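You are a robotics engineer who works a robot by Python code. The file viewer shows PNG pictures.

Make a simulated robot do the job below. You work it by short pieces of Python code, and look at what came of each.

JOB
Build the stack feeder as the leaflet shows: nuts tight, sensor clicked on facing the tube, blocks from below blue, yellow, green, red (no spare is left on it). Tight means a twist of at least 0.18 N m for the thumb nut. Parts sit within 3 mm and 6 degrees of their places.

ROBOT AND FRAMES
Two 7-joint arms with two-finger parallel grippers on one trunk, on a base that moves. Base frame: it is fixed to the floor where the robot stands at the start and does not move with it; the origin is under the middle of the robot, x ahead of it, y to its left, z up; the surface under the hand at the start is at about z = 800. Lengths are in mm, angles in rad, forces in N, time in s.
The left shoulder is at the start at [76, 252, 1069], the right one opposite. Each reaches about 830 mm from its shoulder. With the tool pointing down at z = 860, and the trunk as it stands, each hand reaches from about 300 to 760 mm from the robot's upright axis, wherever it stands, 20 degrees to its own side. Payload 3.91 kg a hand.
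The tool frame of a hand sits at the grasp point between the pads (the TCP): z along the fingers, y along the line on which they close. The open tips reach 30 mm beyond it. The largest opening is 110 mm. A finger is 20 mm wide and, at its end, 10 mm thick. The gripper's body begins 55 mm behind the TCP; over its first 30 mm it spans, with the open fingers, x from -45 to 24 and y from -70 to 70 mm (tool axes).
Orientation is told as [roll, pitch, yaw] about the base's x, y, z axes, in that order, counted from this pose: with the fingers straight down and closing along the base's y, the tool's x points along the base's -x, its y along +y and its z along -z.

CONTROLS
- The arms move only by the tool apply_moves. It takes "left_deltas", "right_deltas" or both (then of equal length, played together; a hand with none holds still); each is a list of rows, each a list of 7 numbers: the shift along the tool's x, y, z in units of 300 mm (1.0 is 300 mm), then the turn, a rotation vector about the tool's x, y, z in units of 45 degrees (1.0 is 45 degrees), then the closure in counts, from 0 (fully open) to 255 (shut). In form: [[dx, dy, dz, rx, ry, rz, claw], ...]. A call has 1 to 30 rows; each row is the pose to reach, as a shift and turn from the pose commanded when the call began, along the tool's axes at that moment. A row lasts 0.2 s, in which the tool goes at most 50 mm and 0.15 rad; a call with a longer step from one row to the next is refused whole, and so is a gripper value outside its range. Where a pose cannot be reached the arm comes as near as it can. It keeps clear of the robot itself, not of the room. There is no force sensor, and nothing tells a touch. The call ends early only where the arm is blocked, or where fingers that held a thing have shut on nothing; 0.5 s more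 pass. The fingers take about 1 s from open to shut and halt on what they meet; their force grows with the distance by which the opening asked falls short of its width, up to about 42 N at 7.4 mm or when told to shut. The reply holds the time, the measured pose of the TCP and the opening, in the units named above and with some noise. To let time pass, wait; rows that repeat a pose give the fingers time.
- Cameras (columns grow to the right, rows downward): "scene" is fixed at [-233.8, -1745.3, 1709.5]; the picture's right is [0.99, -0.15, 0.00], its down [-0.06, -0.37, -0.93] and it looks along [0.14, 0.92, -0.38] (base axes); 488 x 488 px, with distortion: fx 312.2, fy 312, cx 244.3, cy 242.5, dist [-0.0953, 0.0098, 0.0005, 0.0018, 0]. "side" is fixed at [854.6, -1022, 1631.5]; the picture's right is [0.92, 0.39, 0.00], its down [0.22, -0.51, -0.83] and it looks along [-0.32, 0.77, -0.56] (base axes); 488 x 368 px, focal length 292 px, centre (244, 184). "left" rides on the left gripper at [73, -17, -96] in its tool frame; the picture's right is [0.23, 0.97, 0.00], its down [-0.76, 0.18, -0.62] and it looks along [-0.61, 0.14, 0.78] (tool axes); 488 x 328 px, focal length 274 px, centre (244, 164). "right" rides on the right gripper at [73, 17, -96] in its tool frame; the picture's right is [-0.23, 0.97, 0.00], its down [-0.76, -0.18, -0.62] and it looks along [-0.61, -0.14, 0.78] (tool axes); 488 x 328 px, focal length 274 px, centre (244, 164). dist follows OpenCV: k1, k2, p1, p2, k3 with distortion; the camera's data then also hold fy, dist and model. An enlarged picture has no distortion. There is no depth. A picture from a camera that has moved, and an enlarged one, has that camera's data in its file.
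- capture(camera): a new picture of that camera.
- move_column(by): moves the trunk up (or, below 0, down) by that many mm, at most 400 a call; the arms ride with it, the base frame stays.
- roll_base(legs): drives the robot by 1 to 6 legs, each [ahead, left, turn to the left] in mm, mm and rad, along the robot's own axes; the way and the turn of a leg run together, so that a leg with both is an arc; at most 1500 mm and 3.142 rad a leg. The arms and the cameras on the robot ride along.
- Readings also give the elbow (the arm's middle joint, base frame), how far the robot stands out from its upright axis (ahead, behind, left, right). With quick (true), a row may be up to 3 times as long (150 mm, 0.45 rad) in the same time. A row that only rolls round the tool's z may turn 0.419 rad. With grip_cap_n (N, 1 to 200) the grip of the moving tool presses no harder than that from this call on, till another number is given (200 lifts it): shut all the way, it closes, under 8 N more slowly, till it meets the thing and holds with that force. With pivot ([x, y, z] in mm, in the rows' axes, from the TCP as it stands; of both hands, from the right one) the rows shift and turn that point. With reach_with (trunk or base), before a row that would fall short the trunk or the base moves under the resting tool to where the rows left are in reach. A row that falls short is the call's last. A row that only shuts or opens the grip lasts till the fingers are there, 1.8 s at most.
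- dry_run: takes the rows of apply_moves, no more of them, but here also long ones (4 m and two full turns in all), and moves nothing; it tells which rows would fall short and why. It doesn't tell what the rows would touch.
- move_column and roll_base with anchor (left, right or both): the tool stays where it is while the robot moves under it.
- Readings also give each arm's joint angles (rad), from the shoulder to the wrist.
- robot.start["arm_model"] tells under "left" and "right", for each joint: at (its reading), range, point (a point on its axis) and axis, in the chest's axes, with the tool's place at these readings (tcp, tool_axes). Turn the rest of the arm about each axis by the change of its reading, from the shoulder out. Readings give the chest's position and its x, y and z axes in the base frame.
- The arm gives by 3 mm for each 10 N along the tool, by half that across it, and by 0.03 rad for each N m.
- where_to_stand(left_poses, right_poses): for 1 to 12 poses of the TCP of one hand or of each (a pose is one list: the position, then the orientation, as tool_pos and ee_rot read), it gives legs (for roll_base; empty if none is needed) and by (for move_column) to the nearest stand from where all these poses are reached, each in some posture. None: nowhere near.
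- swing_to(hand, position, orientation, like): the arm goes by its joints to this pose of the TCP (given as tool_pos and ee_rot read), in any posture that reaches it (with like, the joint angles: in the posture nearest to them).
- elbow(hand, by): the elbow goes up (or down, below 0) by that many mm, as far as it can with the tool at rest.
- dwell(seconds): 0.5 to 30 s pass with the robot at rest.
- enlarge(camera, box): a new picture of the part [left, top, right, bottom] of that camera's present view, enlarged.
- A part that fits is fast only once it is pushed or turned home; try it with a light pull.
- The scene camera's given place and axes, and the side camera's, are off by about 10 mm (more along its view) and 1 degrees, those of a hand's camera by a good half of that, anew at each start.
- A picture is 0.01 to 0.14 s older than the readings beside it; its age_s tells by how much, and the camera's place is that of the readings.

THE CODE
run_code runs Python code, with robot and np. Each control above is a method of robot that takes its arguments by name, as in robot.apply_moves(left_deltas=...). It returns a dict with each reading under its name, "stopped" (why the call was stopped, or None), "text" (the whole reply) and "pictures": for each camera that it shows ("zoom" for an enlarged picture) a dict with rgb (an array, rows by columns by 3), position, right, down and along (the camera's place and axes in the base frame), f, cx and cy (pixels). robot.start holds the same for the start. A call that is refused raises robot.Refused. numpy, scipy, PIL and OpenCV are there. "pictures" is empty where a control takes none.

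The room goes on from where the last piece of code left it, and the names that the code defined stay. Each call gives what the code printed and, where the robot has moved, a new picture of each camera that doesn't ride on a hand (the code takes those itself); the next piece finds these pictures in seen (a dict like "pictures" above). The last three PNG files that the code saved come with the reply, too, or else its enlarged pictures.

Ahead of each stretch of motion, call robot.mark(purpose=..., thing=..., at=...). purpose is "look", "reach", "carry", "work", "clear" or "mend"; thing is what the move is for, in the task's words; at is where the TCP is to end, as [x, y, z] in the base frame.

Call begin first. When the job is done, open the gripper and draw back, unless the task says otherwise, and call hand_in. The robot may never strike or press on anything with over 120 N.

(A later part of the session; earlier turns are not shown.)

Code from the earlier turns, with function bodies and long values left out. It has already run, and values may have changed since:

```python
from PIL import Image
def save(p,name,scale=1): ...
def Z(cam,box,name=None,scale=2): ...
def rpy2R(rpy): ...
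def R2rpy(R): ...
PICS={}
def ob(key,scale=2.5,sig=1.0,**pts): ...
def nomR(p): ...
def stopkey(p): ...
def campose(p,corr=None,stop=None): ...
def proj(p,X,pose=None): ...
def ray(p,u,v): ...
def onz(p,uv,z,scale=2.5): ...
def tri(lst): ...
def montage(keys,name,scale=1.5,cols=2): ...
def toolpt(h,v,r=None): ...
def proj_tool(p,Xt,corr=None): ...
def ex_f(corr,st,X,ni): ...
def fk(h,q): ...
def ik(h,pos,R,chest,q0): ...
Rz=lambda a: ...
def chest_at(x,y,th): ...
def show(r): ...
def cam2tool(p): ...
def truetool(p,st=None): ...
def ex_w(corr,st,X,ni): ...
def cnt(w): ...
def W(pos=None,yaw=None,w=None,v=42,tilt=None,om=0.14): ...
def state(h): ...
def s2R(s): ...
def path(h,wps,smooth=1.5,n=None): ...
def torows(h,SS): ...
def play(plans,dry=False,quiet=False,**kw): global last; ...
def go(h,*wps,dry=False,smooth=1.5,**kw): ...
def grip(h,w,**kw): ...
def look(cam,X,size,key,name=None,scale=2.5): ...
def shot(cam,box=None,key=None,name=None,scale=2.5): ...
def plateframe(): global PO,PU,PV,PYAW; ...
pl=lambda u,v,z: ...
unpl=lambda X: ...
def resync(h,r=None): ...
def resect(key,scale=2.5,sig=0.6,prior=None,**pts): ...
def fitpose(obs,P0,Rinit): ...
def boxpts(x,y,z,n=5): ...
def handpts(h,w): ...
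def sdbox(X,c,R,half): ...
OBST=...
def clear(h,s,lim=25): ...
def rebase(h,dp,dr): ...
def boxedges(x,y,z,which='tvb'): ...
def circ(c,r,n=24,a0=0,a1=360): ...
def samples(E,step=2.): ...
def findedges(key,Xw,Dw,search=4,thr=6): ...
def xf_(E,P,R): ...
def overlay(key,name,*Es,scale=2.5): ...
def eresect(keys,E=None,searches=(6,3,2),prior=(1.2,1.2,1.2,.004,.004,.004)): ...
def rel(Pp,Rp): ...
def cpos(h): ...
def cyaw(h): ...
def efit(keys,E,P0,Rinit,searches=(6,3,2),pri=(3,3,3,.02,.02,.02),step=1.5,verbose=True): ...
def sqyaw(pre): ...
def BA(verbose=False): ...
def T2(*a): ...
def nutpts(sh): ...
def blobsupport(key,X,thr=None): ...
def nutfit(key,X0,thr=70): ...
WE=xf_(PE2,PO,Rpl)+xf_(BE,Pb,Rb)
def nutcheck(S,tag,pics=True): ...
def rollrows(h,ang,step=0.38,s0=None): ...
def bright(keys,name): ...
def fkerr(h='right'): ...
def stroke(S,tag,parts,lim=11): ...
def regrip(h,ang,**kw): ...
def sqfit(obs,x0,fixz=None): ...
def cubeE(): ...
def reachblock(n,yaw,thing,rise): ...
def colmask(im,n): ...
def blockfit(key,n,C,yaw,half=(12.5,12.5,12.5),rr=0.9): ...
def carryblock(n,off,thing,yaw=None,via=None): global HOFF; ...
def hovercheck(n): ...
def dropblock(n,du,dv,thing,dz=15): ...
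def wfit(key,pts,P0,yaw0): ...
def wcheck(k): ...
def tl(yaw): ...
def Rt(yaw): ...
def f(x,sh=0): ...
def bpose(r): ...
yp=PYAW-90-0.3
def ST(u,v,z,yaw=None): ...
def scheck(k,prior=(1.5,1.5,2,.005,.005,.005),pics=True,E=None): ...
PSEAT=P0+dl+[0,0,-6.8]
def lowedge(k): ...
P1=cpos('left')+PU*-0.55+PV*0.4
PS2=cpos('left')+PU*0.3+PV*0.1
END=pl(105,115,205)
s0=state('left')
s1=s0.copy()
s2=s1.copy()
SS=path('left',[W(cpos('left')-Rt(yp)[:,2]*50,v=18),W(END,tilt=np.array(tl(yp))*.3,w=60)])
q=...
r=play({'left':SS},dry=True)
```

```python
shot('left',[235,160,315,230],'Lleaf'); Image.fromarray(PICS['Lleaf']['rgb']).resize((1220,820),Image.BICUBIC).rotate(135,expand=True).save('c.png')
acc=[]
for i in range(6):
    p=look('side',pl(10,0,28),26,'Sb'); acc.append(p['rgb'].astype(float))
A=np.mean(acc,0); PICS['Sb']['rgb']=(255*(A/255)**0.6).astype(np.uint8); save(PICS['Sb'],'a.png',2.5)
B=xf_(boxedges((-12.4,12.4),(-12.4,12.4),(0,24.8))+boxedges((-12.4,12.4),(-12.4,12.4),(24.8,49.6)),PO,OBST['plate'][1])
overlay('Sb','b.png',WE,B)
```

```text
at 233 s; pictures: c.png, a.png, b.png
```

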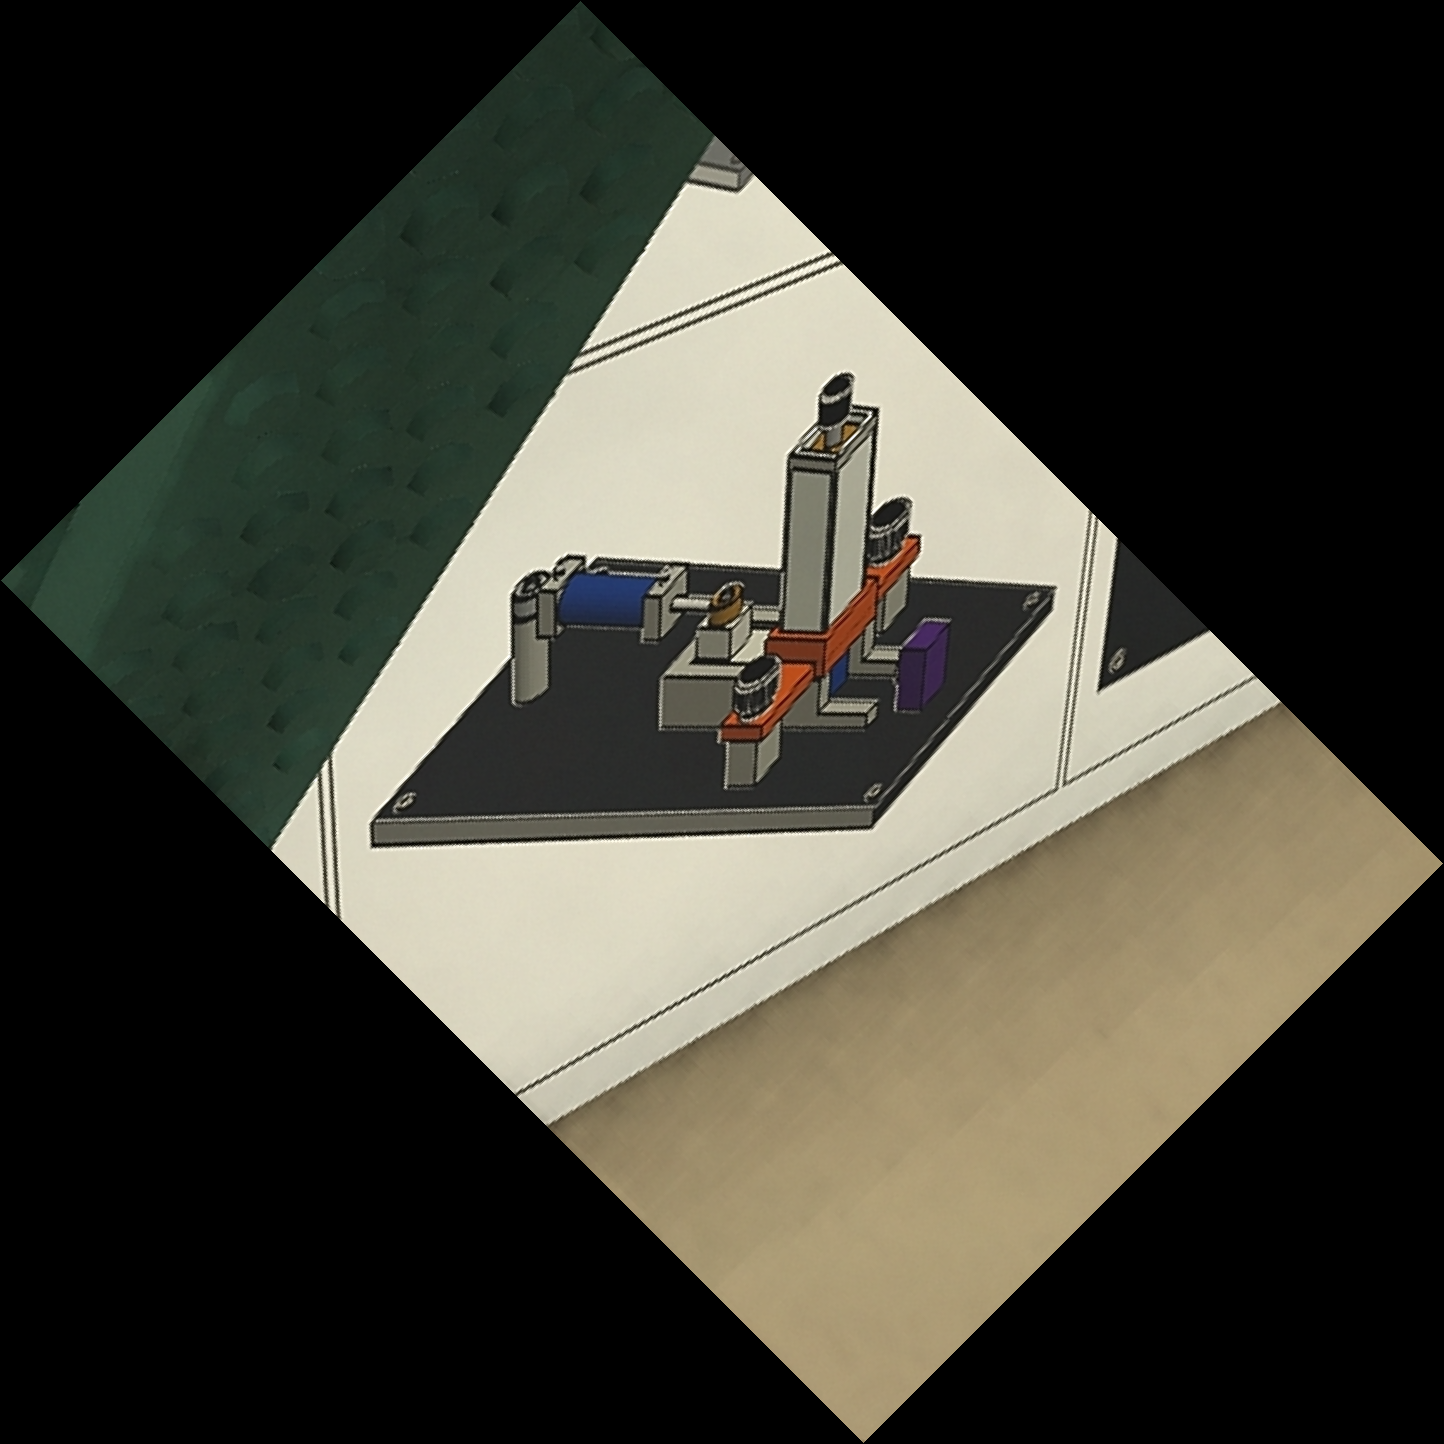

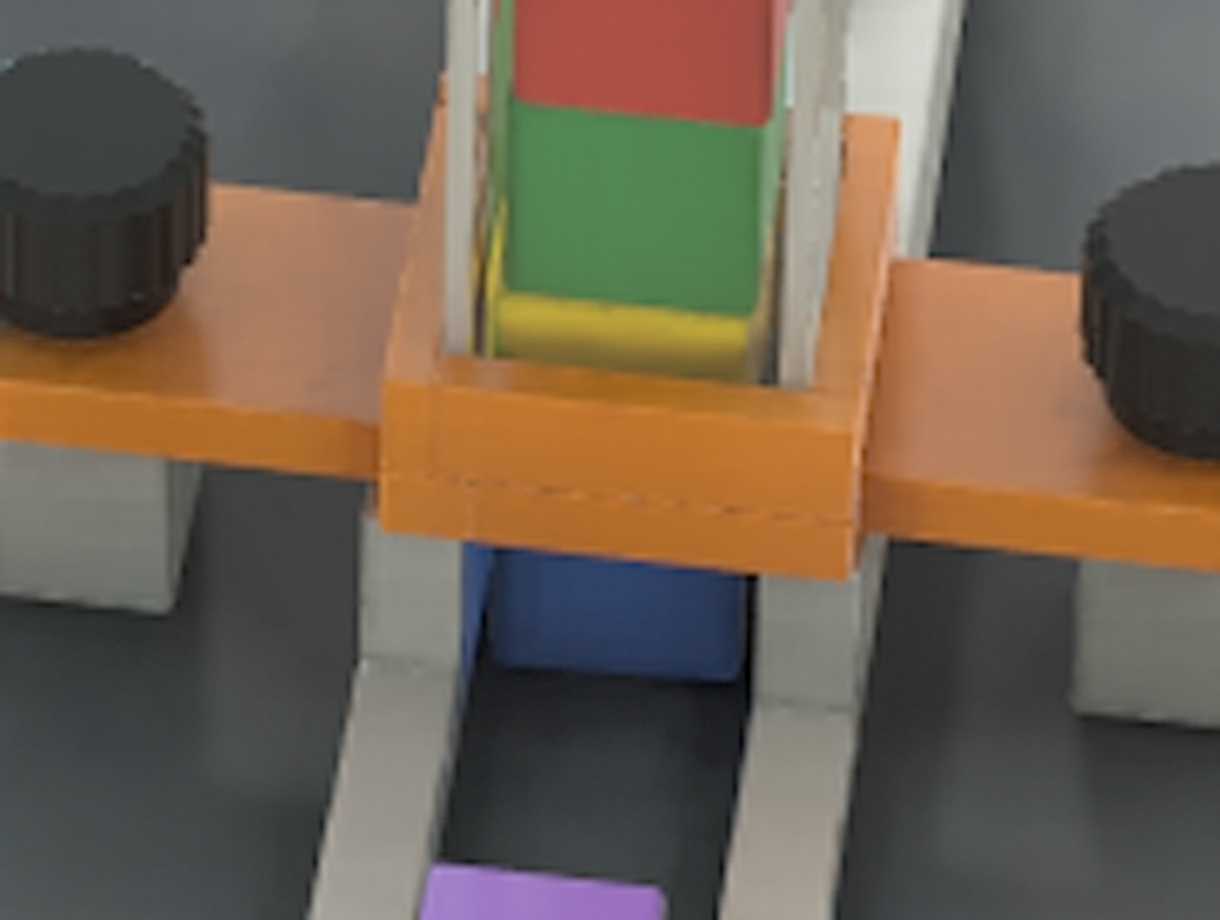

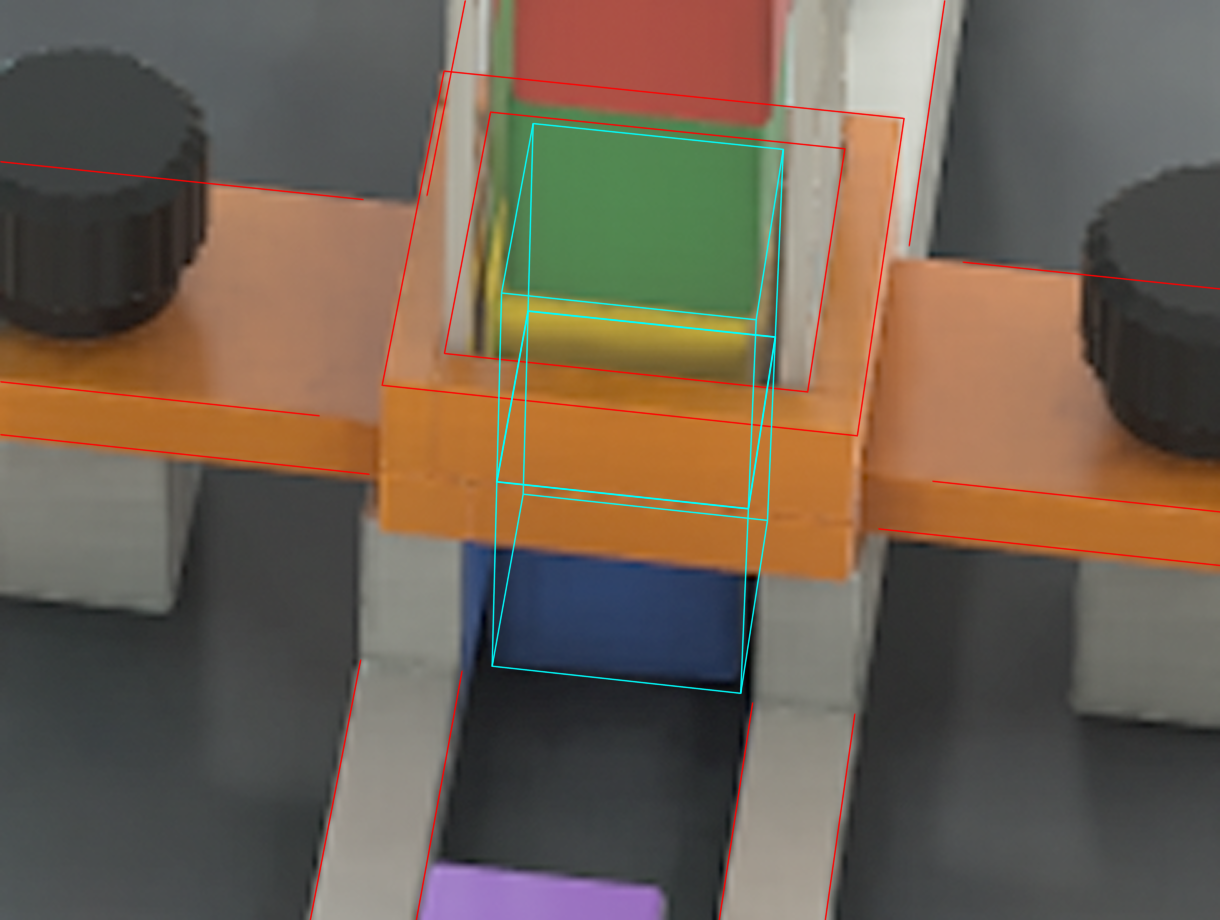

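Request:
hand_in()

```text
Handed in.
```

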